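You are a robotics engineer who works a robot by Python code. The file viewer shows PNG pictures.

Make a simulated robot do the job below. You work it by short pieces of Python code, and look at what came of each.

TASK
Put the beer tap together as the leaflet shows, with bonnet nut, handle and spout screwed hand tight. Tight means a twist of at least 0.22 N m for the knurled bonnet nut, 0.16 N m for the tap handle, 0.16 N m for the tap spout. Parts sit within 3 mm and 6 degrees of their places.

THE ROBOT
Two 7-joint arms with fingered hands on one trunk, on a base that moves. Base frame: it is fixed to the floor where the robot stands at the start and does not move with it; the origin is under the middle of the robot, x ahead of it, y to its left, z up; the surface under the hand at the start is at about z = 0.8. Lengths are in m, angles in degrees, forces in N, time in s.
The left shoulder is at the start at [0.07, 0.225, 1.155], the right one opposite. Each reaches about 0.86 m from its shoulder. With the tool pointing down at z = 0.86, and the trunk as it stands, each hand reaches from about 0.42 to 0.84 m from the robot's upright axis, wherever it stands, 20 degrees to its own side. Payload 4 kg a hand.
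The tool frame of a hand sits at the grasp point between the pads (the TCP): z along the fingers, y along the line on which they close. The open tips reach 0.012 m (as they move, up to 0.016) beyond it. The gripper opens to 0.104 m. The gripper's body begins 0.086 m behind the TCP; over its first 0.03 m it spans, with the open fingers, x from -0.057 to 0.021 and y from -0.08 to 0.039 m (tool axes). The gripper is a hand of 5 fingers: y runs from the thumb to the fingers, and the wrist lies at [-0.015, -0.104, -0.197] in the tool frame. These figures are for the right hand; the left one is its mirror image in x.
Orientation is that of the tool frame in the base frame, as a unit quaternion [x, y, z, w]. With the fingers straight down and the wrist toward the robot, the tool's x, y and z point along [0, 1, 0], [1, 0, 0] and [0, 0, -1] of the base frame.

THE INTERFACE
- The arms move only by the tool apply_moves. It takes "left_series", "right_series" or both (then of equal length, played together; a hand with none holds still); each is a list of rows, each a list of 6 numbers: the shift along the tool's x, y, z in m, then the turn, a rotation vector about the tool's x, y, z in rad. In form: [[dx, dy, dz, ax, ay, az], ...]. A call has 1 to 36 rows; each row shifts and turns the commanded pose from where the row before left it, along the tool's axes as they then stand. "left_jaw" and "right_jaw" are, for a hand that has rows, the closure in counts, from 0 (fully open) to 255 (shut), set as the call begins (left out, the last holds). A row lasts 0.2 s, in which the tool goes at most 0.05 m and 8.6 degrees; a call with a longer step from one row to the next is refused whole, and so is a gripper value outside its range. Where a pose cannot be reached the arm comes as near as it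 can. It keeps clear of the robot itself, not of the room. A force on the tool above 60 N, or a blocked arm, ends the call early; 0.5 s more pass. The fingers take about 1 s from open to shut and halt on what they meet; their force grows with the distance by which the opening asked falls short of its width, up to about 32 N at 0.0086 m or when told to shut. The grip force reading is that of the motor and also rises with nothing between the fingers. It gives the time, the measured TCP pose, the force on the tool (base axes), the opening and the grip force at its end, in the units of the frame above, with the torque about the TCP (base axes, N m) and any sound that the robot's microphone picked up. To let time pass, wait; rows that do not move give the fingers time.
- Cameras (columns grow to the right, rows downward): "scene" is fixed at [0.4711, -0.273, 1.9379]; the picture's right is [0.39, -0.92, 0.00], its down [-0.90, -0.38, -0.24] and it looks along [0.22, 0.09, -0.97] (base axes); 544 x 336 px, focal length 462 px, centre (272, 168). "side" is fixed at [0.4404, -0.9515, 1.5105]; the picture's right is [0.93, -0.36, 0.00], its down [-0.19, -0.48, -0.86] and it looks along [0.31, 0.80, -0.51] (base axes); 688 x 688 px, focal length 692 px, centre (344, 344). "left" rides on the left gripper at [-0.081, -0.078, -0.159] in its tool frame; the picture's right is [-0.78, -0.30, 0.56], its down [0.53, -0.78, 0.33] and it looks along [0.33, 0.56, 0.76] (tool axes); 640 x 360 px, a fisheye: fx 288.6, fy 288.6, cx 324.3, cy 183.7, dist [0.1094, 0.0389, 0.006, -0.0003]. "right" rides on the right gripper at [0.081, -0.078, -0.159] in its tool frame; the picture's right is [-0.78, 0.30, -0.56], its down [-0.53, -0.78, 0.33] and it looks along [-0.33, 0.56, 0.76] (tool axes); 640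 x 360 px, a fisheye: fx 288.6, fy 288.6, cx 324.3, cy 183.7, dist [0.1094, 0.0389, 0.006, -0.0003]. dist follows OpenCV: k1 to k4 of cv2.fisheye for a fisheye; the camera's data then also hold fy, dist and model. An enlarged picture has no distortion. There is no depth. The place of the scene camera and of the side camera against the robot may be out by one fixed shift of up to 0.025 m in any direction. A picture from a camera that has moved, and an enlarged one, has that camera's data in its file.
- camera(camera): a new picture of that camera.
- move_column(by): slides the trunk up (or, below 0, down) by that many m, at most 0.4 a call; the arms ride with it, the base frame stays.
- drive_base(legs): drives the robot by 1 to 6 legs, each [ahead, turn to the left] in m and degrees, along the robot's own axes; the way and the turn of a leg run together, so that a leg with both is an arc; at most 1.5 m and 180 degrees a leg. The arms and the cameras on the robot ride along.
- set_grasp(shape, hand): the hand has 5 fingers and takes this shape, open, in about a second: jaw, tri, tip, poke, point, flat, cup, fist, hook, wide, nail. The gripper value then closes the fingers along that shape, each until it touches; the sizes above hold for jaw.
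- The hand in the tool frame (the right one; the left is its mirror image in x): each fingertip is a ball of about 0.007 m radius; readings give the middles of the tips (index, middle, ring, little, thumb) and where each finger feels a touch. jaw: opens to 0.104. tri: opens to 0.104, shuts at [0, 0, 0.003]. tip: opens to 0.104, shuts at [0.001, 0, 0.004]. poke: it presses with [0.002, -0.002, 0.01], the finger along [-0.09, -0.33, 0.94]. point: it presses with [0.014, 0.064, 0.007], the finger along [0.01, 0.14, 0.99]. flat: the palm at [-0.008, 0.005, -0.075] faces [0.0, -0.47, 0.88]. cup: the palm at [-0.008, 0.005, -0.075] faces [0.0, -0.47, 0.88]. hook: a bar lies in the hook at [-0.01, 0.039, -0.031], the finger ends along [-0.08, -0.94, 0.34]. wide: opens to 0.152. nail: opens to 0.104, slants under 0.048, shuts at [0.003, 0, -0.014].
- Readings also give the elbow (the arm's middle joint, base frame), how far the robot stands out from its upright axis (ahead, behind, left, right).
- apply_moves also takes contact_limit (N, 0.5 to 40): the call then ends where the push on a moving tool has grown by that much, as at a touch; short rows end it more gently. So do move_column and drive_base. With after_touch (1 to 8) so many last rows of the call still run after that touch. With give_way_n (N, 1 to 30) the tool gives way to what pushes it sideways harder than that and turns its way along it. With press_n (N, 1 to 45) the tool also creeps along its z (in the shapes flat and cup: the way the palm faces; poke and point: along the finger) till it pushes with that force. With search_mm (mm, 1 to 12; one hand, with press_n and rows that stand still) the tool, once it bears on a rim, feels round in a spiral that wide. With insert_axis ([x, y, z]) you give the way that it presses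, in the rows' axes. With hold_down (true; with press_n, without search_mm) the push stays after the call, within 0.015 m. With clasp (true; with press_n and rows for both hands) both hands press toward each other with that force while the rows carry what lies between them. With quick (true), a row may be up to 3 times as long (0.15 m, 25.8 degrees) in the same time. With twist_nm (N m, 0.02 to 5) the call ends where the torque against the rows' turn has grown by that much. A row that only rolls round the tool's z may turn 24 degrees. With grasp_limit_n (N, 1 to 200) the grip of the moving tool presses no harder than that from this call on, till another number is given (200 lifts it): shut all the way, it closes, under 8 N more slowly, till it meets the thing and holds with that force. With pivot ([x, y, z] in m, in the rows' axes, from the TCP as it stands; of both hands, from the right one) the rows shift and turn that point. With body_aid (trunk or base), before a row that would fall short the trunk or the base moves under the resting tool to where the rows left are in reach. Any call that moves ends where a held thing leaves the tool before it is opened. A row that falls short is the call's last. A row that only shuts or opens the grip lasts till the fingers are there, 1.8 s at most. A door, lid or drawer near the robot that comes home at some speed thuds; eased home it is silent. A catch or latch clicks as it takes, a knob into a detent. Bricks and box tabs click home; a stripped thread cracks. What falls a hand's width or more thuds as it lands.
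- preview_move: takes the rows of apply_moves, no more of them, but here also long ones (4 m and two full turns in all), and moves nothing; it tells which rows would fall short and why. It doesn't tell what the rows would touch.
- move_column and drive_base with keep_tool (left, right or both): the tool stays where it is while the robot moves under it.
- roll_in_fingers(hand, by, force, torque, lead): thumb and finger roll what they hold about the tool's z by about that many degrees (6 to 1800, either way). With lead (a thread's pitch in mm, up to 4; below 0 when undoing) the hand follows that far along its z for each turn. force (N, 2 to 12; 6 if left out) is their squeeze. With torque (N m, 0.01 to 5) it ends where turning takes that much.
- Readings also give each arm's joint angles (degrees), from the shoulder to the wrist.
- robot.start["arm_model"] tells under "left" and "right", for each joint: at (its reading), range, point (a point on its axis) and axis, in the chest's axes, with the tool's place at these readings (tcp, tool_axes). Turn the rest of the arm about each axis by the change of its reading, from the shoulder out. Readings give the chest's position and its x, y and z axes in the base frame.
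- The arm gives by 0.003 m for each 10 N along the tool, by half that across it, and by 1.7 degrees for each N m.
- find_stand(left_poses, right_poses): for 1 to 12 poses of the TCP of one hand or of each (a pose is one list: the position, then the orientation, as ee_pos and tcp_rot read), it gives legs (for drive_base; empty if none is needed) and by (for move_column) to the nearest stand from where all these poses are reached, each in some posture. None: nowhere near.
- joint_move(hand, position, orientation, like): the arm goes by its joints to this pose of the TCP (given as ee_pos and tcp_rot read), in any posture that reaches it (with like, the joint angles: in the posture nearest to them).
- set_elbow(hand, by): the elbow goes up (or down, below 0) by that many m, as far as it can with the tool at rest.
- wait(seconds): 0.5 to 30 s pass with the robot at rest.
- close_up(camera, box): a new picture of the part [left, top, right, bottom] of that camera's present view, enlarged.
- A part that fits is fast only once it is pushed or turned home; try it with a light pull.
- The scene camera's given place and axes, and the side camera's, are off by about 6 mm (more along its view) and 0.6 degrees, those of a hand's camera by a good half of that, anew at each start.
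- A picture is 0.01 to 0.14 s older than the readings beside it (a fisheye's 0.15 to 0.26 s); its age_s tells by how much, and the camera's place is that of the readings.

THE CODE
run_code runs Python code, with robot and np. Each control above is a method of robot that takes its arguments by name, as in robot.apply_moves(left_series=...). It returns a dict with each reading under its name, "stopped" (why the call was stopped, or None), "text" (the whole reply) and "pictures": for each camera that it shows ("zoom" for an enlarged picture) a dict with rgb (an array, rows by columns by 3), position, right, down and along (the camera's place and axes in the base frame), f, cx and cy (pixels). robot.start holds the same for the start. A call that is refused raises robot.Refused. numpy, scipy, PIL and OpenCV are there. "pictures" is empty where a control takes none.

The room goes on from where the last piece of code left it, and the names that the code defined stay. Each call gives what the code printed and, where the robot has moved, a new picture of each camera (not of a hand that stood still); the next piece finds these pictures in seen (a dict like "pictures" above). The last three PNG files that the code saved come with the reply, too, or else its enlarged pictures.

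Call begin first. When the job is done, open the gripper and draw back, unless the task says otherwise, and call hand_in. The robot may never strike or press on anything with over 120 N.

Request:
begin()

```text
The code runs in /workdir/runs/start0.
clock: 0.0
left_ee_pos: [0.597, 0.0937, 1.2476]
left_tcp_rot: [0.707, 0.708, 0.0, 0.001]
left_contact_force: [-0.2, -0.9, 0.1]
left_moment: [0.0, 0.02, -0.01]
left_grip_width: 0.1039
left_grip_force: 0.1
left_shape: jaw
left_fingertips: [[-0.0057, 0.0588, 0.002], [0.011, 0.0596, 0.0027], [0.0282, 0.0606, 0.0004], [0.0423, 0.0575, -0.0198], [-0.0003, -0.0593, 0.0021]]
left_joint angles: [113.1, 22.8, -71.5, 77.2, -105.6, 99.5, -129.0]
left_elbow: [0.3557, 0.3361, 1.286]
right_ee_pos: [0.5389, -0.3222, 1.228]
right_tcp_rot: [0.707, 0.707, 0.0, 0.001]
right_contact_force: [-0.5, 0.4, 1.0]
right_moment: [0.01, -0.01, -0.04]
right_grip_width: 0.1038
right_grip_force: 0.0
right_shape: jaw
right_fingertips: [[0.0062, 0.0583, 0.0031], [-0.0113, 0.0592, 0.0035], [-0.0282, 0.0597, -0.0005], [-0.0438, 0.057, -0.019], [0.0007, -0.0583, 0.0018]]
right_joint angles: [95.0, 51.2, -44.4, 93.7, -109.3, 109.8, -148.8]
right_elbow: [0.2841, -0.4734, 1.1868]
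trunk travel left (down, up): [-0.65, 0.29]
robot x, y, heading: [-0.0017, -0.0024, -0.1]
stands out: [0.673, 0.27, 0.413, 0.553]
chest position: [0.0007, 0.0001, 1.1553]
chest axes: [[1.0, 0.0, -0.0002], [0.0, 1.0, 0.0001], [0.0002, -0.0001, 1.0]]
at 0 s; pictures: scene, right, left, side
```

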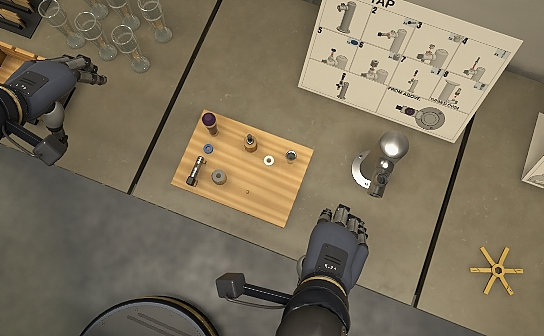

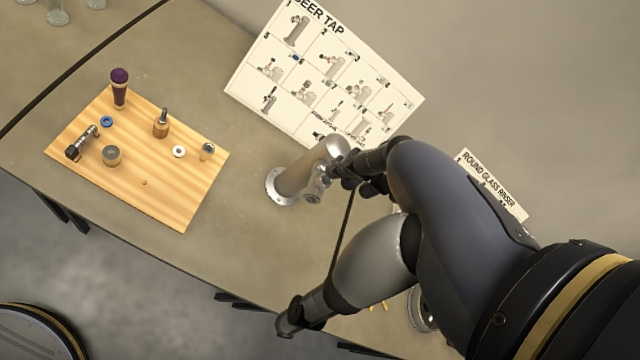

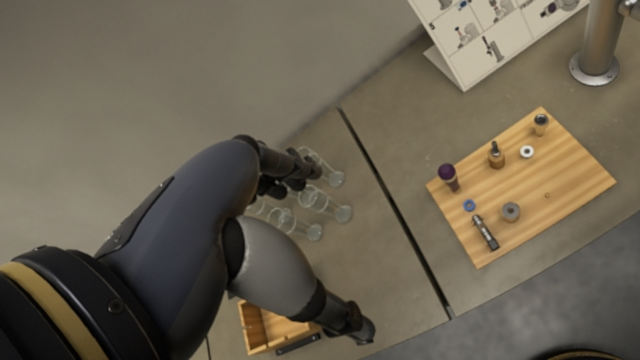

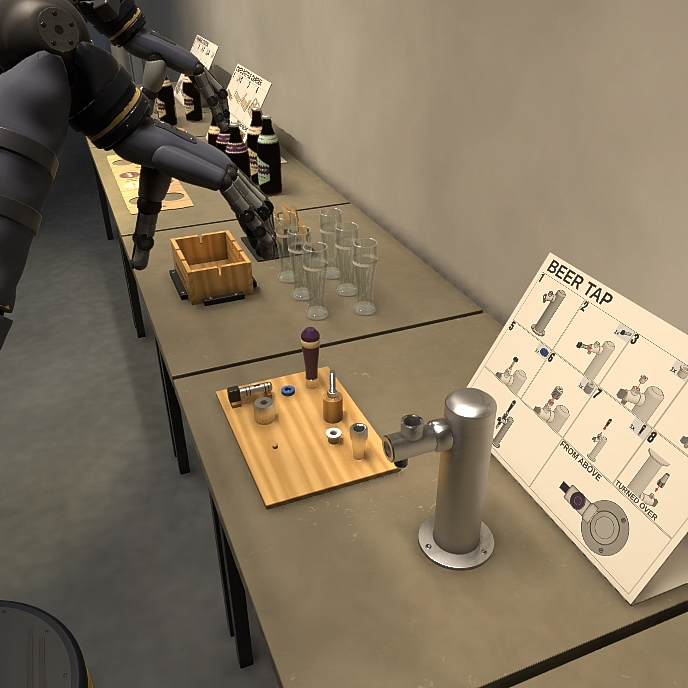

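```python
from PIL import Image
def save(p, name, scale=1):
    im = Image.fromarray(np.asarray(p['rgb']).astype(np.uint8))
    if scale!=1: im = im.resize((int(im.width*scale), int(im.height*scale)), Image.LANCZOS)
    im.save(name)
def zoom(cam, box, name=None, scale=1):
    r = robot.close_up(camera=cam, box=[int(b) for b in box])
    p = r['pictures']['zoom']
    if name: save(p, name, scale)
    return p
print(robot.start.keys())
p=zoom('scene',[290,0,530,150],'a.png'); print(p['rgb'].shape, {k:v for k,v in p.items() if k!='rgb'})
p=zoom('side',[460,245,688,610],'b.png'); print(p['rgb'].shape)
p=zoom('right',[215,0,435,160],'c.png'); print(p['rgb'].shape)
```

```text
dict_keys(['stopped', 'text', 'clock', 'left_ee_pos', 'left_tcp_rot', 'left_contact_force', 'left_moment', 'left_grip_width', 'left_grip_force', 'left_shape', 'left_fingertips', 'left_joint angles', 'left_elbow', 'right_ee_pos', 'right_tcp_rot', 'right_contact_force', 'right_moment', 'right_grip_width', 'right_grip_force', 'right_shape', 'right_fingertips', 'right_joint angles', 'right_elbow', 'trunk travel left (down, up)', 'robot x, y, heading', 'stands out', 'chest position', 'chest axes', 'pictures', 'arm_model'])
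(336, 544, 3) {'position': array([ 0.4711, -0.273 ,  1.9379]), 'right': array([ 0.3897, -0.9209,  0.    ]), 'down': array([-0.8951, -0.3788, -0.2354]), 'along': array([ 0.2168,  0.0917, -0.9719]), 'f': 1033.9, 'cx': -37.1, 'cy': 376.3, 'age_s': 0.099}
(688, 688, 3)
(640, 640, 3)
at 0 s; pictures: a.png, b.png, c.png
```

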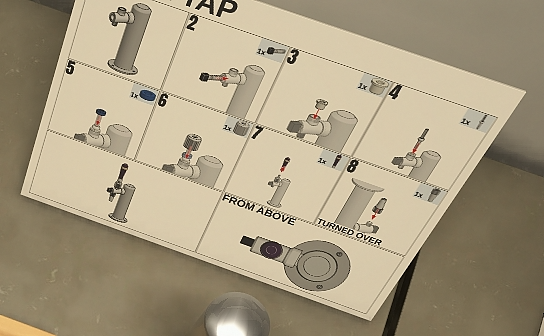

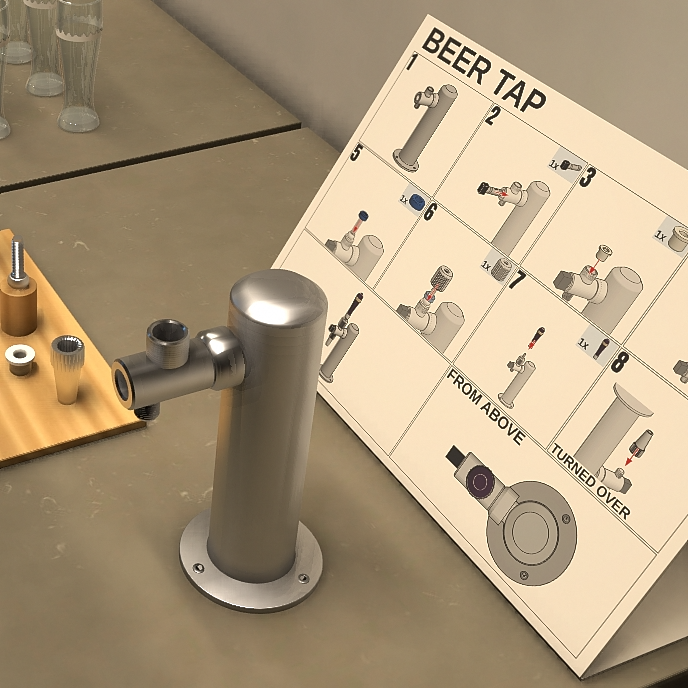

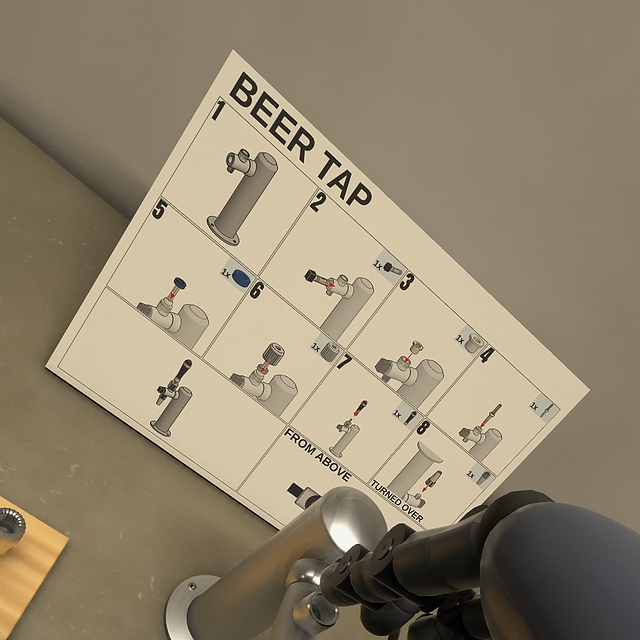

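```python
p=zoom('scene',[370,0,460,56],'a.png',2)
p=zoom('scene',[430,30,520,86],'b.png',2)
p=zoom('scene',[310,20,400,76],'c.png',2)
```

```text
at 0 s; pictures: a.png, b.png, c.png
```

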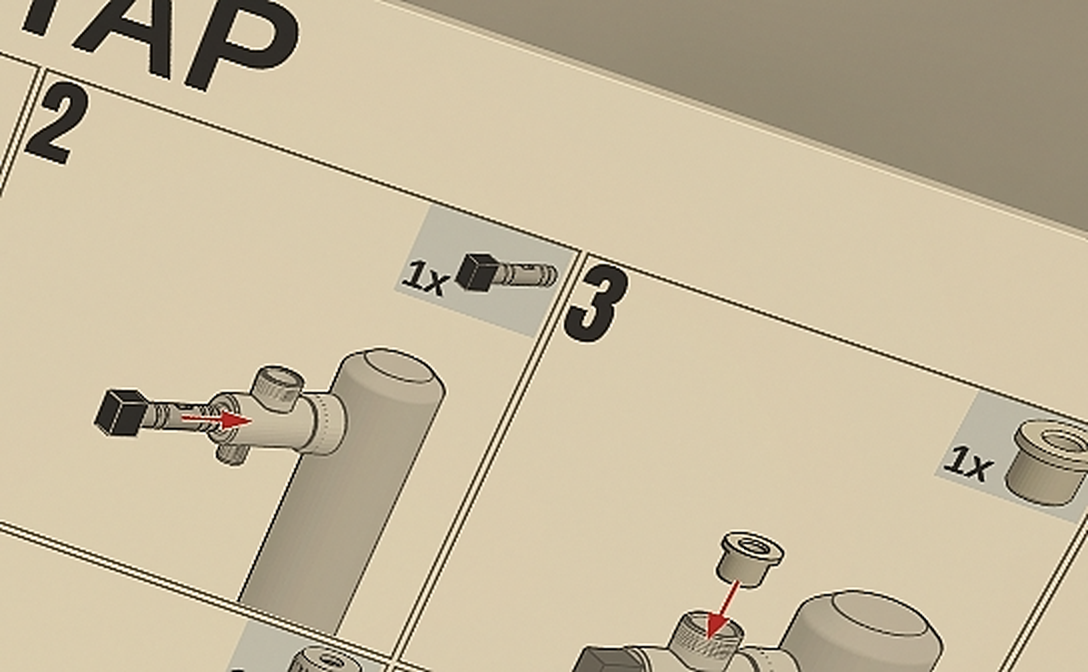

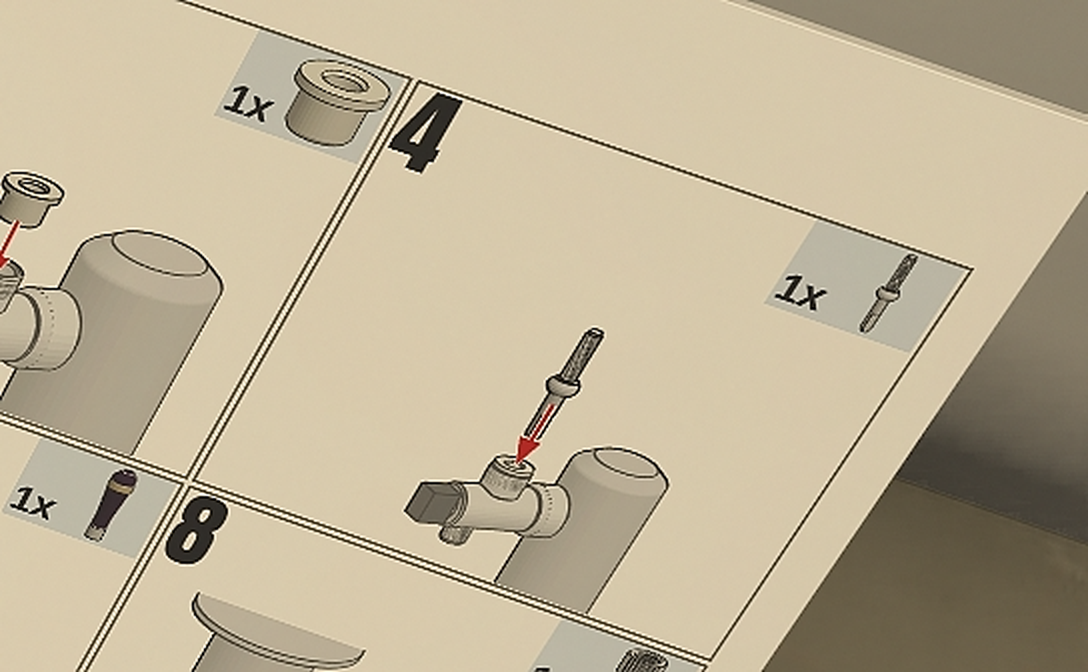

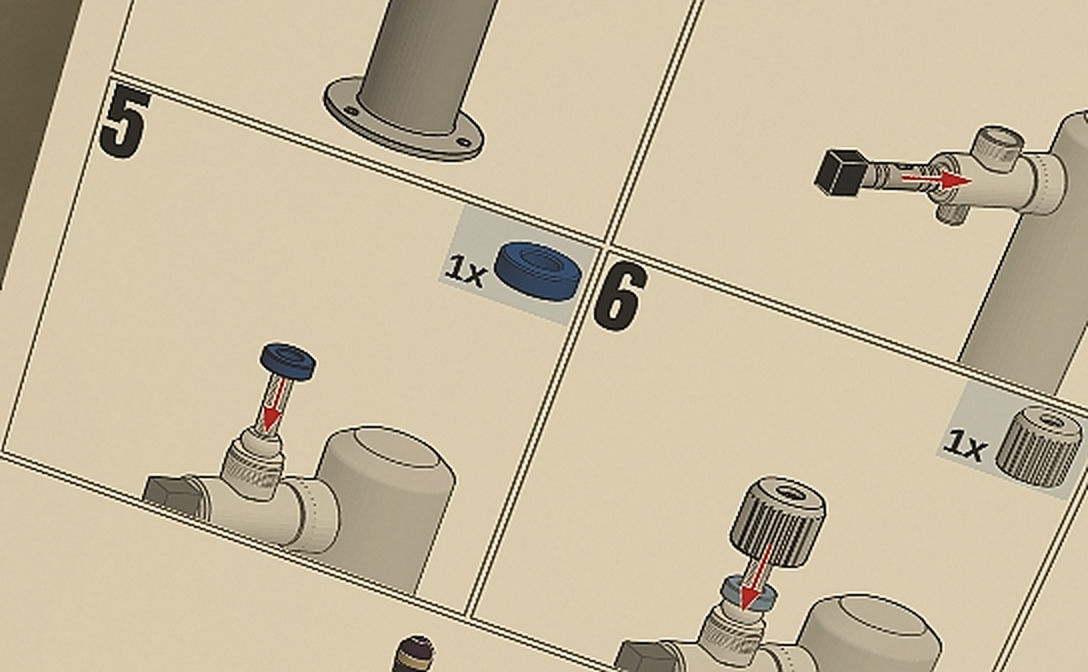

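```python
p=zoom('side',[560,290,675,405],'a.png',1.5)
p=zoom('side',[210,310,390,490],'b.png',1.5)
p=zoom('scene',[170,105,320,198],'c.png',2)
```

```text
at 0 s; pictures: a.png, b.png, c.png
```

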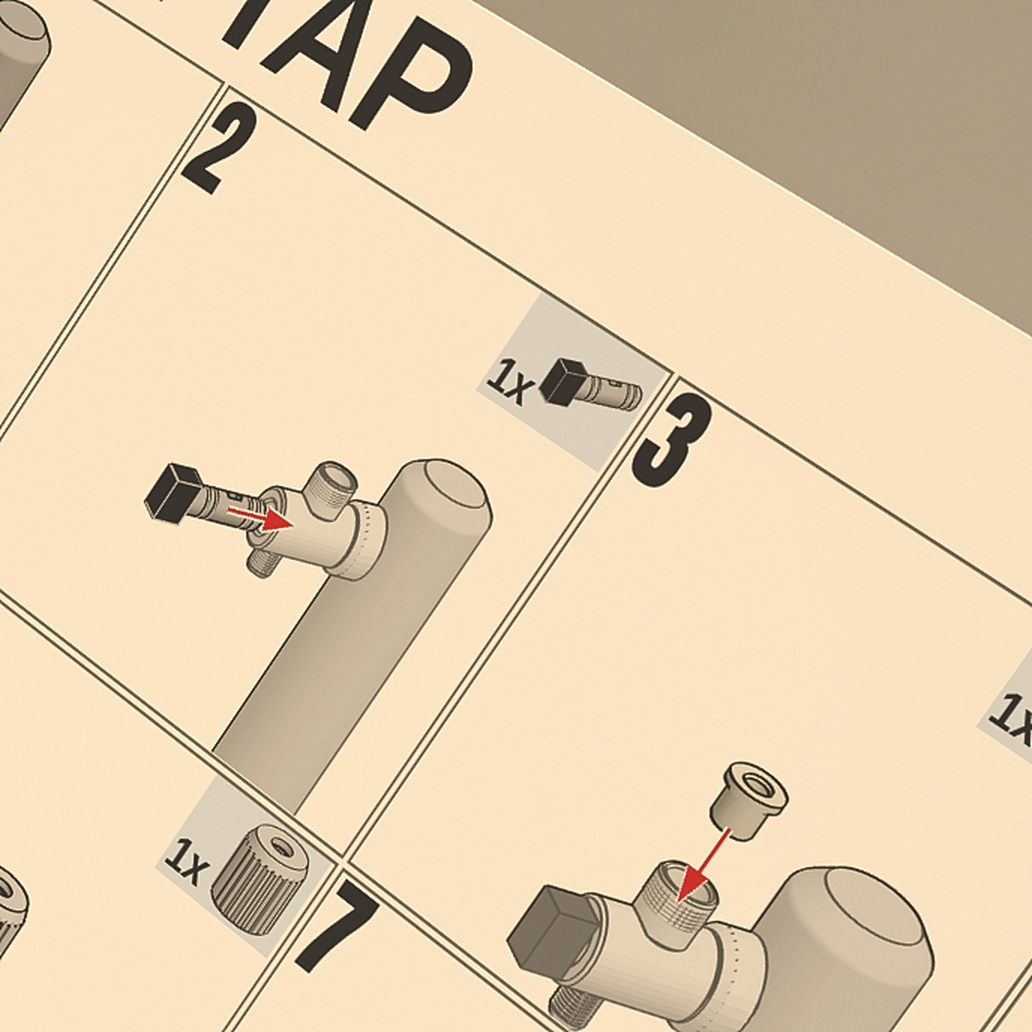

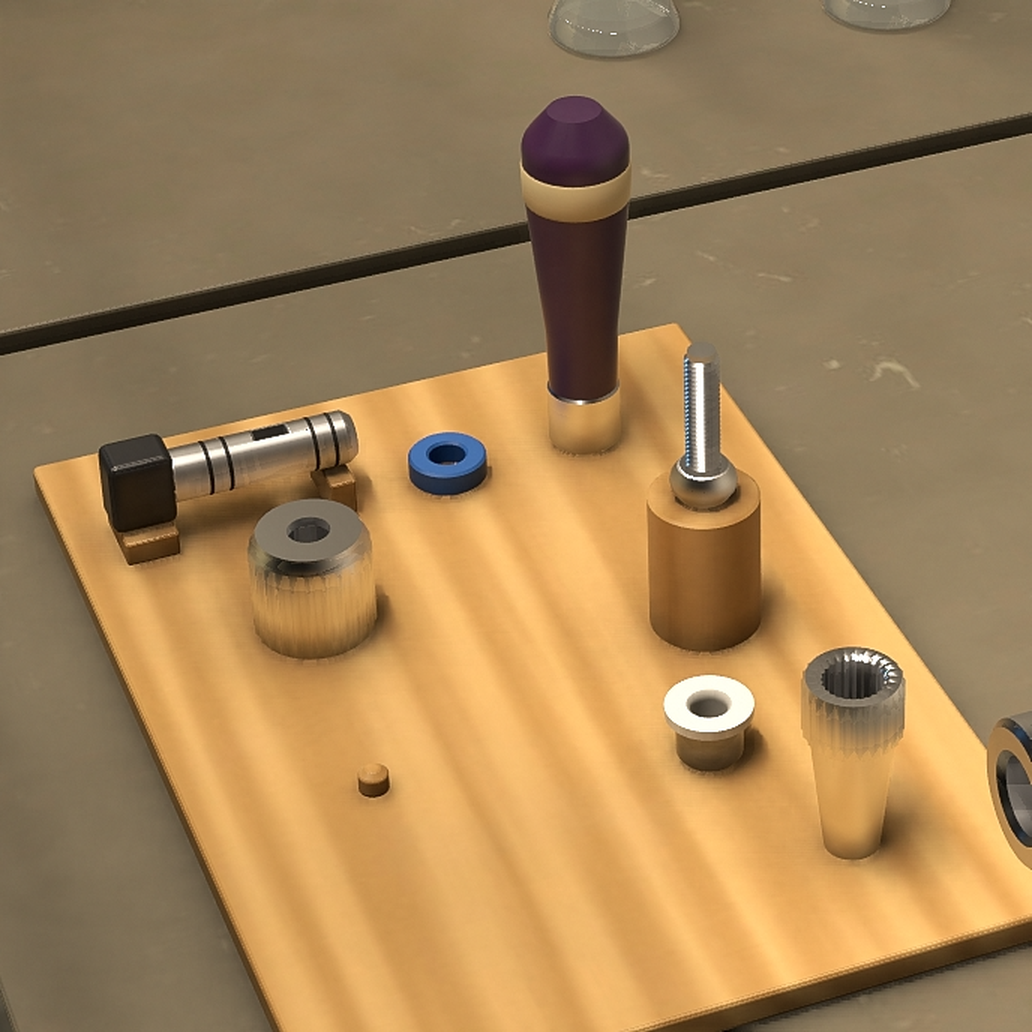

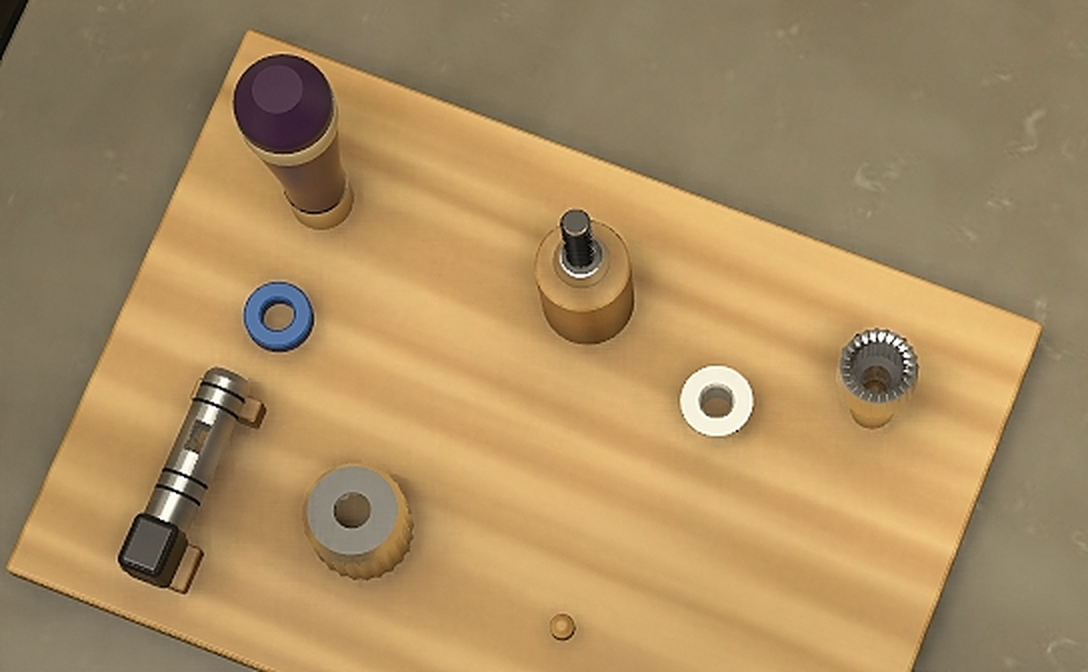

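```python
p=zoom('scene',[385,55,485,117],'a.png',2)
p=zoom('side',[370,380,500,510],'b.png',1.5)
p=zoom('scene',[330,120,450,205],'c.png',2)
```

```text
at 0 s; pictures: a.png, b.png, c.png
```

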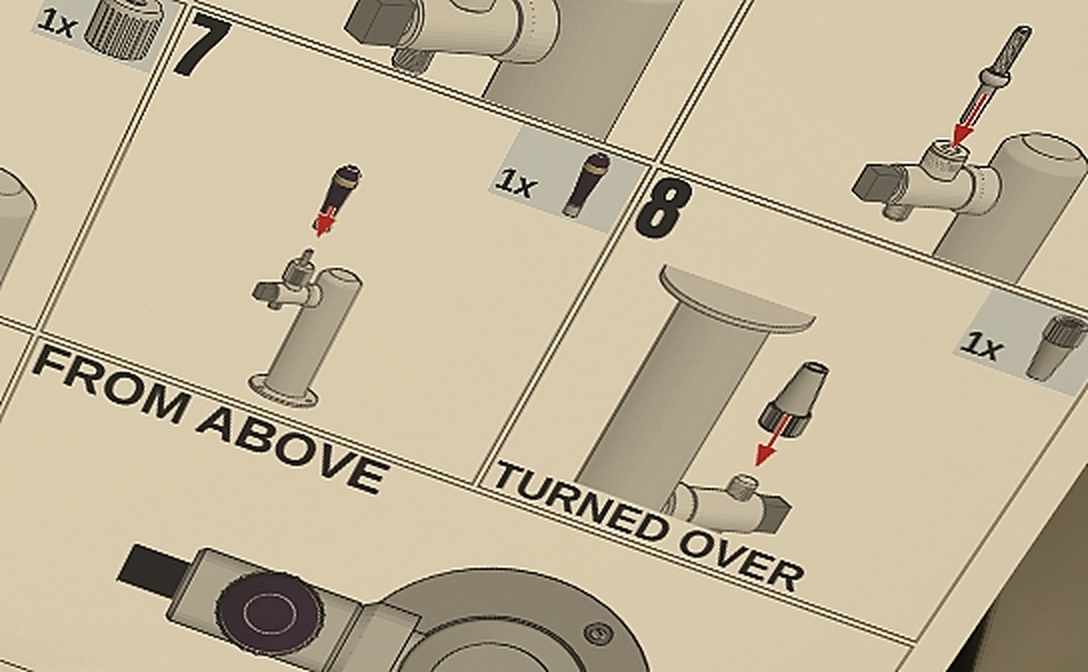

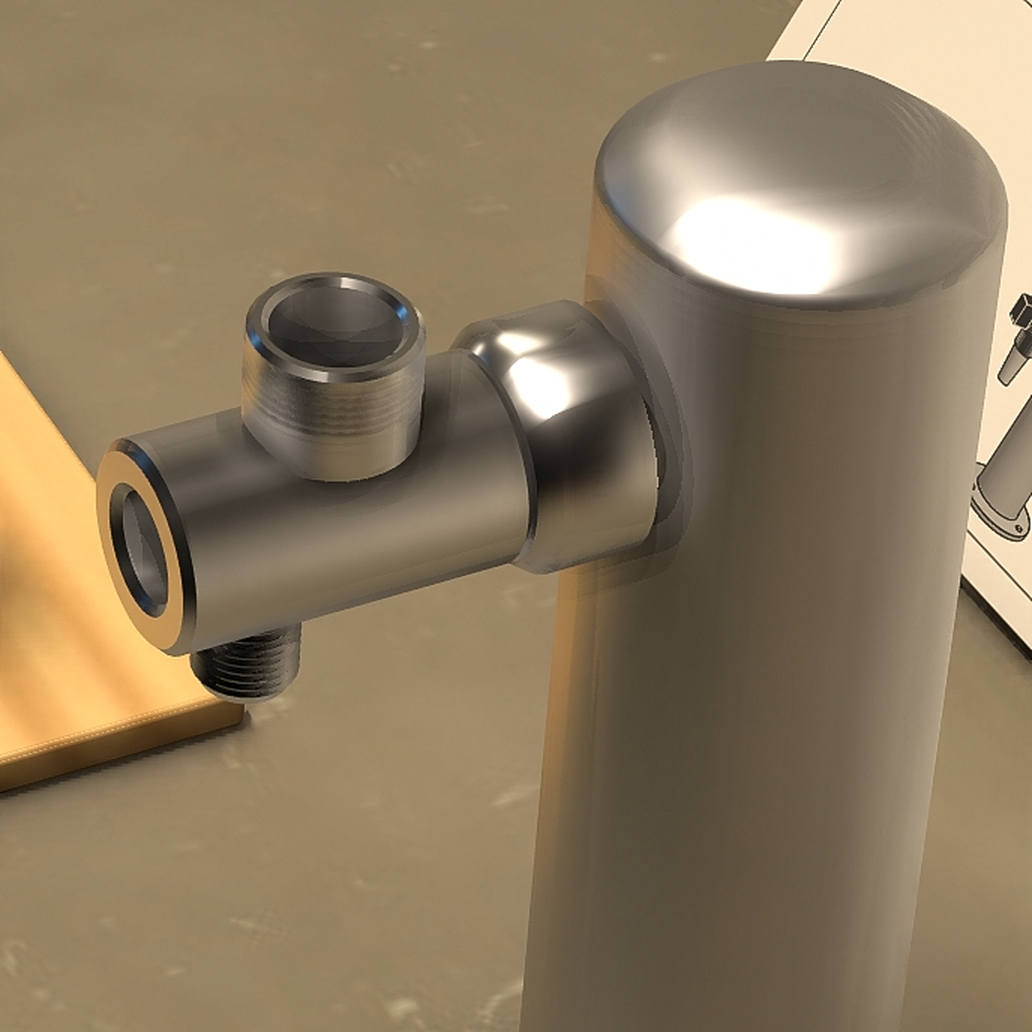

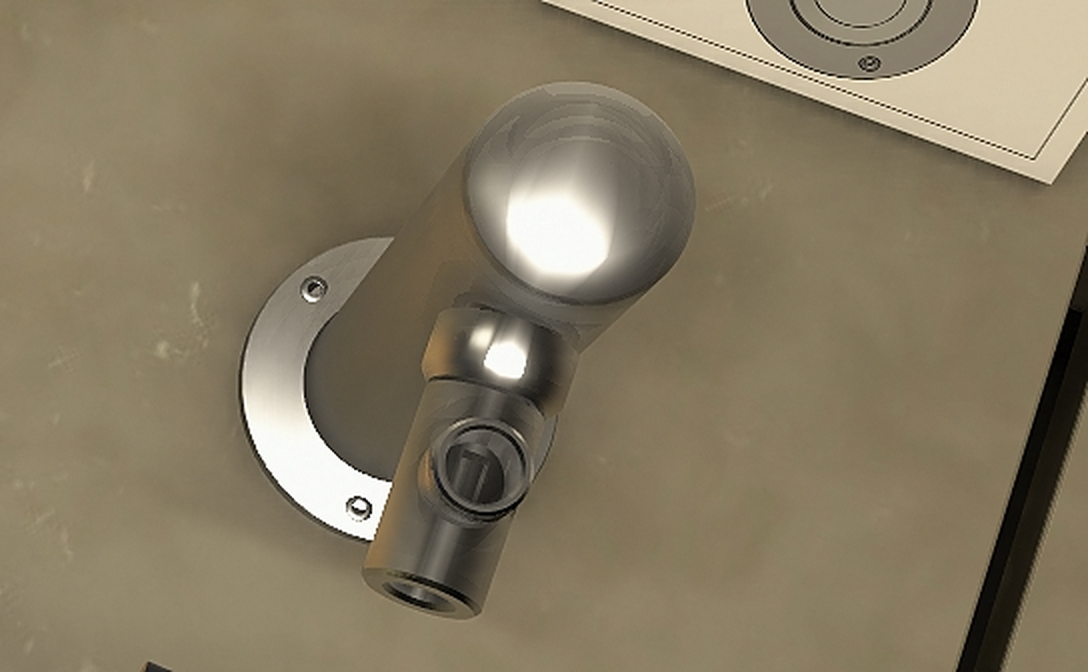

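```python
import cv2
from scipy.spatial.transform import Rotation as Rot
np.set_printoptions(precision=4, suppress=True, linewidth=160)
def ray(p, u, v):
    if p.get('model') and 'fish' in str(p.get('model')):
        K=np.array([[p['f'],0,p['cx']],[0,p.get('fy',p['f']),p['cy']],[0,0,1.]])
        x,y=cv2.fisheye.undistortPoints(np.array([[[u,v]]],float),K,np.array(p['dist'],float)).ravel()
    else:
        x,y=(u-p['cx'])/p['f'],(v-p['cy'])/p['f']
    d=np.array(p['along'])+x*np.array(p['right'])+y*np.array(p['down'])
    return np.array(p['position'],float), d/np.linalg.norm(d)
def proj(p, X):
    X=np.atleast_2d(np.array(X,float))-np.array(p['position'])
    c=np.stack([X@np.array(p['right']),X@np.array(p['down']),X@np.array(p['along'])],1)
    if p.get('model') and 'fish' in str(p.get('model')):
        r=np.hypot(c[:,0],c[:,1]); th=np.arctan2(r,c[:,2]); k=p['dist']
        td=th*(1+k[0]*th**2+k[1]*th**4+k[2]*th**6+k[3]*th**8)
        uv=np.stack([p['f']*td*c[:,0]/r+p['cx'],p.get('fy',p['f'])*td*c[:,1]/r+p['cy']],1)
    else:
        uv=np.stack([p['f']*c[:,0]/c[:,2]+p['cx'],p['f']*c[:,1]/c[:,2]+p['cy']],1)
    return uv.squeeze()
def tri(rays):
    A=np.zeros((3,3));b=np.zeros(3)
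    for o,d in rays:
        M=np.eye(3)-np.outer(d,d);A+=M;b+=M@o
    X=np.linalg.solve(A,b)
    return X,[float(np.linalg.norm((np.eye(3)-np.outer(d,d))@(X-o))) for o,d in rays]
def onz(r,z):
    o,d=r; return o+d*(z-o[2])/d[2]
for k,p in robot.start['pictures'].items(): print(k,{a:b for a,b in p.items() if a!='rgb'})
print(robot.start['arm_model'])
pS=zoom('scene',[170,105,320,198]); pD=zoom('side',[210,310,390,490])
pR=zoom('right',[40,55,240,235],'a.png',1.5); pL=zoom('left',[420,100,620,270],'b.png',1.5)
print(pR['rgb'].shape,pL['rgb'].shape)
```

```text
scene {'position': array([ 0.4711, -0.273 ,  1.9379]), 'right': array([ 0.3897, -0.9209,  0.    ]), 'down': array([-0.8951, -0.3788, -0.2354]), 'along': array([ 0.2168,  0.0917, -0.9719]), 'f': 461.6, 'cx': 272.0, 'cy': 168.0, 'age_s': 0.099}
right {'position': array([ 0.4616, -0.2402,  1.3847]), 'right': array([ 0.295 , -0.7768,  0.5562]), 'down': array([-0.776 , -0.5344, -0.3349]), 'along': array([ 0.5574, -0.3328, -0.7606]), 'f': 288.6, 'cx': 324.3, 'cy': 183.7, 'fy': 288.6, 'dist': array([ 0.1094,  0.0389,  0.006 , -0.0003]), 'model': 'fisheye', 'age_s': 0.166}
left {'position': array([0.5176, 0.0126, 1.4057]), 'right': array([-0.2964, -0.7761, -0.5568]), 'down': array([-0.7768,  0.535 , -0.3323]), 'along': array([ 0.5557,  0.334 , -0.7614]), 'f': 288.6, 'cx': 324.3, 'cy': 183.7, 'fy': 288.6, 'dist': array([ 0.1094,  0.0389,  0.006 , -0.0003]), 'model': 'fisheye', 'age_s': 0.202}
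side {'position': array([ 0.4404, -0.9515,  1.5105]), 'right': array([ 0.9312, -0.3646,  0.    ]), 'down': array([-0.1864, -0.4762, -0.8594]), 'along': array([ 0.3133,  0.8002, -0.5114]), 'f': 692.3, 'cx': 344.0, 'cy': 344.0, 'age_s': 0.044}
{'left': {'at': [113.1, 22.83, -71.5, 77.23, -105.55, 99.51, -128.98], 'range': [[-66.0, 170.0], [-23.0, 147.0], [-147.0, 147.0], [2.0, 144.0], [-164.0, 164.0], [-115.0, 115.0], [-172.0, 172.0]], 'point': [[0.0698, 0.1551, 0.0001], [0.0698, 0.2251, 0.0001], [0.1537, 0.2635, 0.0359], [0.3538, 0.3357, 0.1282], [0.4086, 0.271, 0.1834], [0.4921, 0.1094, 0.29], [0.5252, 0.1094, 0.2461]], 'axis': [[0.0, -1.0, 0.0001], [-0.3925, 0.0001, 0.9197], [-0.8477, -0.388, -0.3617], [0.4854, -0.2925, -0.8239], [-0.3959, 0.7667, -0.5055], [0.6208, 0.6291, 0.4679], [-0.6019, 0.0001, 0.7985]], 'slides': [False, False, False, False, False, False, False], 'tcp': [0.5966, 0.0944, 0.0928], 'tool_axes': [[0.0, 1.0, -0.0001], [1.0, 0.0, 0.0002], [0.0002, -0.0001, -1.0]]}, 'right': {'at': [95.03, 51.19, -44.35, 93.69, -109.29, 109.81, -148.81], 'range': [[-66.0, 170.0], [-23.0, 147.0], [-147.0, 147.0], [2.0, 144.0], [-164.0, 164.0], [-115.0, 115.0], [-172.0, 172.0]], 'point': [[0.0698, -0.1549, 0.0001], [0.0698, -0.2249, 0.0001], [0.1316, -0.302, 0.0056], [0.2854, -0.4733, 0.0335], [0.342, -0.4399, 0.1105], [0.4344, -0.3372, 0.2696], [0.4675, -0.3372, 0.2257]], 'axis': [[0.0, -1.0, 0.0001], [0.0879, -0.0001, -0.9961], [0.6243, -0.7793, 0.0551], [-0.6165, -0.4481, 0.6474], [0.4386, 0.4874, 0.755], [-0.4135, 0.8554, -0.312], [0.602, -0.0003, -0.7985]], 'slides': [False, False, False, False, False, False, False], 'tcp': [0.5389, -0.3222, 0.0724], 'tool_axes': [[0.0001, 1.0, -0.0003], [1.0, -0.0001, 0.0002], [0.0002, -0.0003, -1.0]]}}
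(640, 640, 3) (640, 640, 3)
at 0 s; pictures: a.png, b.png
```

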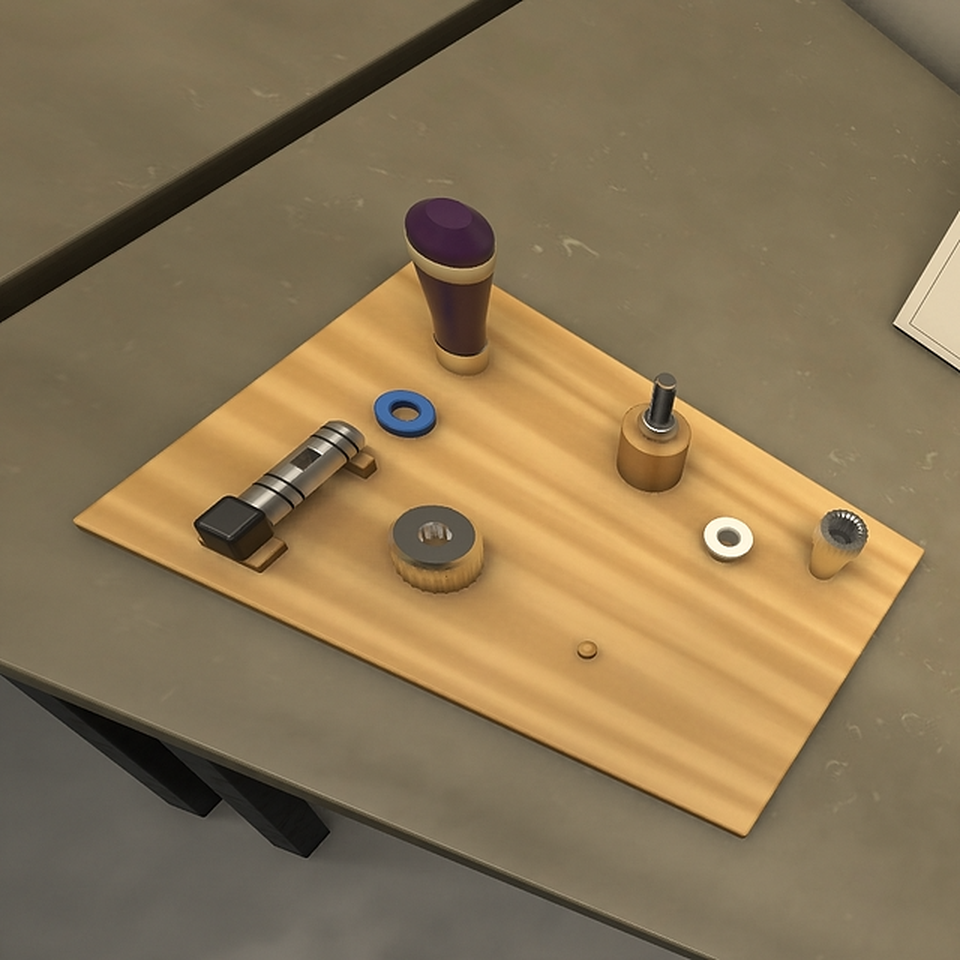

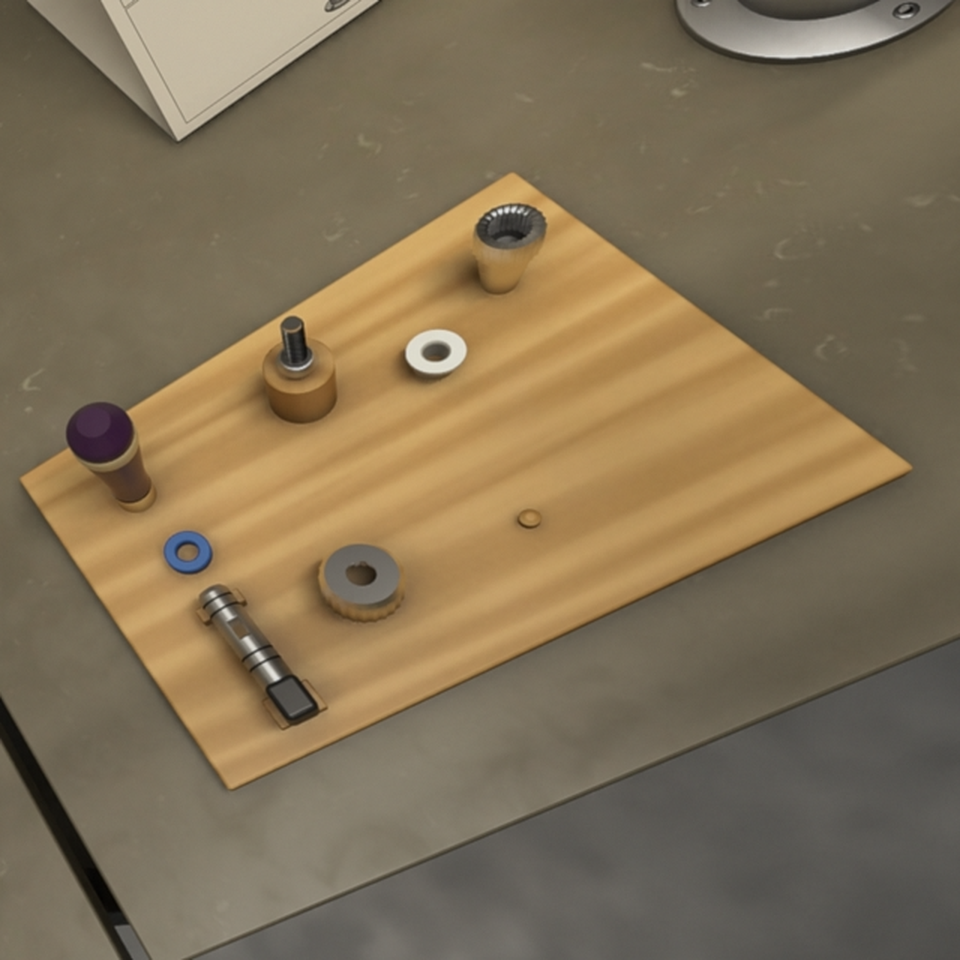

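```python
F={'washer':[(279,315),(447,454),(405,410),(188,551)],
'bush':[(717,400),(709,704),(728,537),(436,351)],
'nut':[(352,510),(308,530),(434,532),(361,573)],
'lever':[(575,222),(702,352),(665,380),(292,324)],
'spout':[(879,365),(853,676),(844,530),(511,226)],
'handle':[(277,89),(574,109),(449,217),(96,424)],
'peg':[(562,625),(373,772),(587,647),(529,517)],
'cNL':[(8,569),(35,468),(74,521),(230,788)],
'cFL':[(248,31),(676,323),None,(20,480)],
'cFR':[(1041,326),None,(924,549),(513,173)]}
PP=[pS,pD,pR,pL];SC=[2,1.5,1.5,1.5]
for k,v in F.items():
    R=[ray(p,x[0]/s,x[1]/s) if x else None for p,s,x in zip(PP,SC,v)]
    out=k
    for idx in [(0,1),(2,3)]:
        rr=[R[i] for i in idx if R[i] is not None]
        if len(rr)==2:
            X,e=tri(rr); out+=f'  {X} {e[0]*1000:.1f}'
    print(out)
```

```text
washer  [ 0.7042 -0.0051  0.8379] 3.6  [ 0.7023 -0.0081  0.8171] 2.0
bush  [ 0.732  -0.1561  0.8463] 2.6  [ 0.7289 -0.1594  0.8283] 1.6
nut  [ 0.6473 -0.0614  0.8626] 3.3  [ 0.6456 -0.0647  0.8441] 2.2
lever  [ 0.7515 -0.0993  0.92  ] 3.1  [ 0.7487 -0.1033  0.9015] 1.5
spout  [ 0.7541 -0.2043  0.8844] 2.1  [ 0.7506 -0.2076  0.8665] 1.5
handle  [0.7491 0.0007 0.9437] 3.6  [ 0.7471 -0.0043  0.9215] 1.5
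peg  [ 0.6427 -0.1374  0.8353] 2.9  [ 0.6408 -0.14    0.8161] 2.2
cNL  [0.5893 0.0438 0.8303] 4.2  [0.5879 0.0419 0.8072] 2.1
cFL  [0.797  0.0507 0.8291] 4.1
cFR  [ 0.7992 -0.2489  0.8135] 2.0
at 0 s; pictures: none, as the robot has not moved
```

```python
import time
pS2=zoom('scene',[330,120,450,205]); pD2=zoom('side',[370,380,500,510])
for k,a,b in [('neck',(483,465),(336,320)),('bore',(420,595),(140,548)),('top',(578,175),(800,150))]:
    print(k,tri([ray(pS2,a[0]/2,a[1]/2),ray(pD2,b[0]/1.5,b[1]/1.5)]))
S0=robot.start['pictures']
for uv in [(130,195),(415,310),(0,143)]: print(onz(ray(S0['scene'],*uv),0.82))
for uv in [(298,88),(458,143)]: print('leaflet',onz(ray(S0['scene'],*uv),0.82))
print(tri([ray(S0['scene'],523,40),ray(S0['side'],550,253)]))
print(robot.start['text'])
```

```text
neck (array([ 0.7376, -0.3993,  1.0401]), [0.0011489970230004667, 0.00114899702300042])
bore (array([ 0.7081, -0.4003,  1.0086]), [0.0010273177484016493, 0.0010273177484015354])
top (array([ 0.8154, -0.3949,  1.0468]), [0.0002399267754756079, 0.0002399267754757531])
[0.5216 0.1272 0.82  ]
[ 0.5377 -0.605   0.82  ]
[0.5126 0.4902 0.82  ]
leaflet [ 0.944  -0.1464  0.82  ]
leaflet [ 0.9633 -0.5747  0.82  ]
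(array([ 0.8911, -0.4655,  1.2824]), [0.05781822031895258, 0.05781822031895266])
clock: 0.0
left_ee_pos: [0.597, 0.0937, 1.2476]
left_tcp_rot: [0.707, 0.708, 0.0, 0.001]
left_contact_force: [-0.2, -0.9, 0.1]
left_moment: [0.0, 0.02, -0.01]
left_grip_width: 0.1039
left_grip_force: 0.1
left_shape: jaw
left_fingertips: [[-0.0057, 0.0588, 0.002], [0.011, 0.0596, 0.0027], [0.0282, 0.0606, 0.0004], [0.0423, 0.0575, -0.0198], [-0.0003, -0.0593, 0.0021]]
left_joint angles: [113.1, 22.8, -71.5, 77.2, -105.6, 99.5, -129.0]
left_elbow: [0.3557, 0.3361, 1.286]
right_ee_pos: [0.5389, -0.3222, 1.228]
right_tcp_rot: [0.707, 0.707, 0.0, 0.001]
right_contact_force: [-0.5, 0.4, 1.0]
right_moment: [0.01, -0.01, -0.04]
right_grip_width: 0.1038
right_grip_force: 0.0
right_shape: jaw
right_fingertips: [[0.0062, 0.0583, 0.0031], [-0.0113, 0.0592, 0.0035], [-0.0282, 0.0597, -0.0005], [-0.0438, 0.057, -0.019], [0.0007, -0.0583, 0.0018]]
right_joint angles: [95.0, 51.2, -44.4, 93.7, -109.3, 109.8, -148.8]
right_elbow: [0.2841, -0.4734, 1.1868]
trunk travel left (down, up): [-0.65, 0.29]
robot x, y, heading: [-0.0017, -0.0024, -0.1]
stands out: [0.673, 0.27, 0.413, 0.553]
chest position: [0.0007, 0.0001, 1.1553]
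chest axes: [[1.0, 0.0, -0.0002], [0.0, 1.0, 0.0001], [0.0002, -0.0001, 1.0]]
at 0 s; pictures: 018_zoom.png, 019_zoom.png
```

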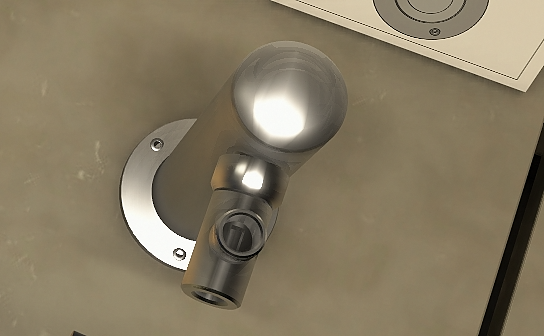

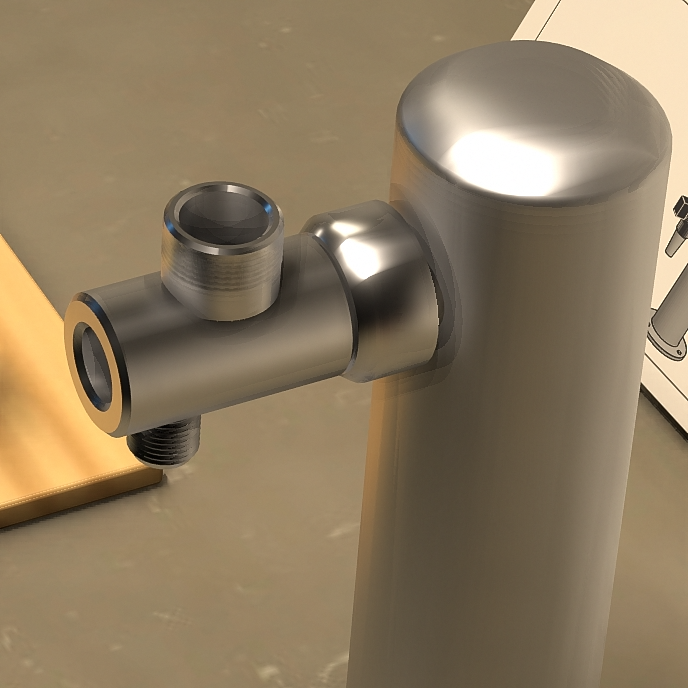

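```python
ST=dict(robot.start)
def upd(r):
    for k,v in r.items():
        if k!='pictures': ST[k]=v
    return r
def pose(h='right'):
    return np.array(ST[h+'_ee_pos'],float), Rot.from_quat(ST[h+'_tcp_rot']).as_matrix()
def rows_between(p0,R0,p1,R1,step=0.03,astep=7.0,n=None):
    rv=Rot.from_matrix(R0.T@R1).as_rotvec()
    if n is None: n=int(max(1,np.ceil(np.linalg.norm(p1-p0)/step),np.ceil(np.degrees(np.linalg.norm(rv))/astep)))
    rows=[];R=R0.copy()
    for i in range(n):
        rows.append([float(x) for x in list(R.T@((p1-p0)/n))+list(rv/n)])
        R=R@Rot.from_rotvec(rv/n).as_matrix()
    return rows
def brief(r,h='right'):
    p,R=pose(h)
    s=f"t={r.get('clock')} {h} p={p} F={ST[h+'_contact_force']} M={ST[h+'_moment']} w={ST[h+'_grip_width']} gf={ST[h+'_grip_force']} stop={r.get('stopped')}"
    ex=[l for l in r['text'].split('\n') if not any(l.startswith(k) for k in ['clock','left_ee','left_tcp','left_contact','left_moment','left_grip','left_shape','left_fingertips','left_joint','left_elbow','right_ee','right_tcp','right_contact','right_moment','right_grip','right_shape','right_fingertips','right_joint','right_elbow','trunk travel','robot x','stands out','chest'])]
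    print(s, ' | '.join(ex))
def mv(h,rows,jaw=None,q=False,**kw):
    a={h+'_series':rows}
    if jaw is not None: a[h+'_jaw']=int(round(jaw))
    r=upd(robot.apply_moves(**a,**kw))
    if not q: brief(r,h)
    return r
def goto(h,p=None,R=None,step=0.03,astep=7.0,jaw=None,q=False,**kw):
    p0,R0=pose(h)
    p1=p0 if p is None else np.array(p,float); R1=R0 if R is None else R
    rows=rows_between(p0,R0,p1,R1,step,astep)
    for i in range(0,len(rows),36):
        r=mv(h,rows[i:i+36],jaw=jaw,q=q,**kw)
        if r['stopped']: break
    return r
def rel(h,d,step=0.02,jaw=None,q=False,**kw):
    p0,R0=pose(h); return goto(h,p0+np.array(d,float),R0,step=step,jaw=jaw,q=q,**kw)
Z6=[0.]*6
def grip(h,jaw,n=1,q=False,**kw): return mv(h,[Z6]*n,jaw=jaw,q=q,**kw)
RD=np.array([[0,1,0],[1,0,0],[0,0,-1.]]).T
def Rz(a): return Rot.from_euler('z',a,degrees=True).as_matrix()
def Ry(a): return Rot.from_euler('y',a,degrees=True).as_matrix()
def Rx(a): return Rot.from_euler('x',a,degrees=True).as_matrix()
for sh in ['nail','tri','tip']:
    r=upd(robot.set_grasp(shape=sh,hand='right')); print(sh, ST['right_grip_width'], ST['right_fingertips'])
    for j in [130,180,220,255]:
        r=grip('right',j,q=True); print('  ',j, ST['right_grip_width'], ST['right_fingertips'])
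r=grip('right',200)
print(r['text'])
p=zoom('side',[40,60,320,340],'a.png')
```

```text
nail 0.103 [[0.0016, 0.0584, 0.0029], [-0.0092, -0.0042, -0.0424], [-0.0245, -0.0081, -0.0501], [-0.0369, -0.0099, -0.0563], [0.0007, -0.0583, 0.0018]]
   130 0.0516 [[0.0013, 0.0309, -0.0127], [-0.009, -0.0037, -0.0481], [-0.0253, -0.0075, -0.0566], [-0.0369, -0.0094, -0.0623], [0.0006, -0.0325, -0.0118]]
   180 0.0303 [[0.0023, 0.0226, -0.0142], [-0.0084, -0.0042, -0.0471], [-0.025, -0.0071, -0.0554], [-0.0355, -0.0076, -0.0606], [0.002, -0.0235, -0.0144]]
   220 0.0137 [[0.0033, 0.0137, -0.0137], [-0.0082, -0.0042, -0.047], [-0.025, -0.0071, -0.0554], [-0.0356, -0.0081, -0.0614], [0.0026, -0.0153, -0.0151]]
   255 0.0 [[0.0059, 0.0038, -0.0139], [-0.009, -0.0041, -0.0479], [-0.0253, -0.007, -0.0564], [-0.0356, -0.0081, -0.0614], [0.003, -0.0062, -0.0152]]
tri 0.096 [[0.0089, 0.0564, 0.004], [-0.0088, 0.0522, 0.0043], [-0.0248, -0.0081, -0.056], [-0.0366, -0.0079, -0.0632], [-0.0016, -0.0563, 0.0027]]
   130 0.0495 [[0.0084, 0.0319, 0.0043], [-0.0096, 0.0339, 0.0039], [-0.0255, -0.0083, -0.0552], [-0.0359, -0.0079, -0.0618], [0.0002, -0.0315, 0.0031]]
   180 0.0303 [[0.0081, 0.0221, 0.0043], [-0.0093, 0.0231, 0.0037], [-0.0255, -0.0083, -0.0552], [-0.0359, -0.0079, -0.0618], [0.0, -0.0231, 0.0028]]
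   220 0.0135 [[0.0083, 0.0145, 0.0044], [-0.0087, 0.0134, 0.0039], [-0.0248, -0.0073, -0.0548], [-0.0359, -0.0079, -0.0618], [-0.0004, -0.0152, 0.0039]]
   255 0.0002 [[0.0069, 0.0039, 0.0032], [-0.009, 0.0019, 0.0034], [-0.0251, -0.0063, -0.0571], [-0.0358, -0.0078, -0.0641], [0.0001, -0.0015, 0.0017]]
tip 0.0961 [[0.0025, 0.0547, 0.0038], [-0.009, -0.0051, -0.0471], [-0.025, -0.0067, -0.0558], [-0.0358, -0.0078, -0.0641], [-0.0008, -0.0517, 0.0037]]
   130 0.0496 [[0.0002, 0.0321, 0.0034], [-0.0094, -0.0039, -0.0461], [-0.0246, -0.0065, -0.0554], [-0.036, -0.0073, -0.0615], [0.0004, -0.0333, 0.0034]]
   180 0.0296 [[0.001, 0.0206, 0.0036], [-0.0094, -0.0039, -0.0461], [-0.0243, -0.0069, -0.056], [-0.0376, -0.007, -0.0615], [0.0004, -0.0232, 0.0032]]
   220 0.0132 [[0.0008, 0.0131, 0.0033], [-0.0091, -0.0043, -0.048], [-0.0243, -0.0069, -0.056], [-0.0349, -0.0085, -0.0608], [0.0006, -0.014, 0.0031]]
   255 0.0 [[0.0016, 0.0019, 0.0039], [-0.0095, -0.004, -0.049], [-0.0248, -0.0072, -0.0583], [-0.0354, -0.0087, -0.0649], [-0.002, -0.0047, 0.0027]]
t=19.6 right p=[ 0.5389 -0.3222  1.228 ] F=[-0.5, -0.1, 0.6] M=[0.0, -0.03, 0.01] w=0.0219 gf=0.2 stop=None left_mean force: [-0.19, 0.01, 0.05] | right_mean force: [0.02, 0.11, -0.11] | right joints allow a turn about the tool's z of: [110.0, -20.0]
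clock: 19.6
left_ee_pos: [0.597, 0.0937, 1.2476]
left_tcp_rot: [0.707, 0.708, 0.0, 0.001]
left_contact_force: [1.0, 0.7, -0.9]
left_mean force: [-0.19, 0.01, 0.05]
left_moment: [0.01, -0.01, -0.02]
left_grip_width: 0.1039
left_grip_force: 0.0
left_shape: jaw
left_fingertips: [[-0.0057, 0.0588, 0.002], [0.011, 0.0596, 0.0027], [0.0282, 0.0606, 0.0004], [0.0423, 0.0575, -0.0198], [-0.0003, -0.0593, 0.0021]]
left_joint angles: [113.1, 22.8, -71.5, 77.2, -105.6, 99.5, -129.0]
left_elbow: [0.3557, 0.3361, 1.286]
right_ee_pos: [0.5389, -0.3222, 1.228]
right_tcp_rot: [0.707, 0.707, 0.0, 0.001]
right_contact_force: [-0.5, -0.1, 0.6]
right_mean force: [0.02, 0.11, -0.11]
right_moment: [0.0, -0.03, 0.01]
right_grip_width: 0.0219
right_grip_force: 0.2
right_shape: tip
right_fingertips: [[0.0006, 0.018, 0.0043], [-0.0093, -0.0041, -0.0477], [-0.0249, -0.0065, -0.0549], [-0.0373, -0.0085, -0.0618], [-0.0015, -0.0185, 0.0031]]
right_joint angles: [95.0, 51.2, -44.4, 93.7, -109.3, 109.8, -148.8]
right_elbow: [0.2841, -0.4734, 1.1868]
right joints allow a turn about the tool's z of: [110.0, -20.0]
trunk travel left (down, up): [-0.65, 0.29]
robot x, y, heading: [-0.0017, -0.0024, -0.1]
stands out: [0.673, 0.27, 0.413, 0.553]
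chest position: [0.0007, 0.0001, 1.1553]
chest axes: [[1.0, 0.0, -0.0002], [0.0, 1.0, 0.0001], [0.0002, -0.0001, 1.0]]
at 20 s; pictures: scene, right, side, a.png
```

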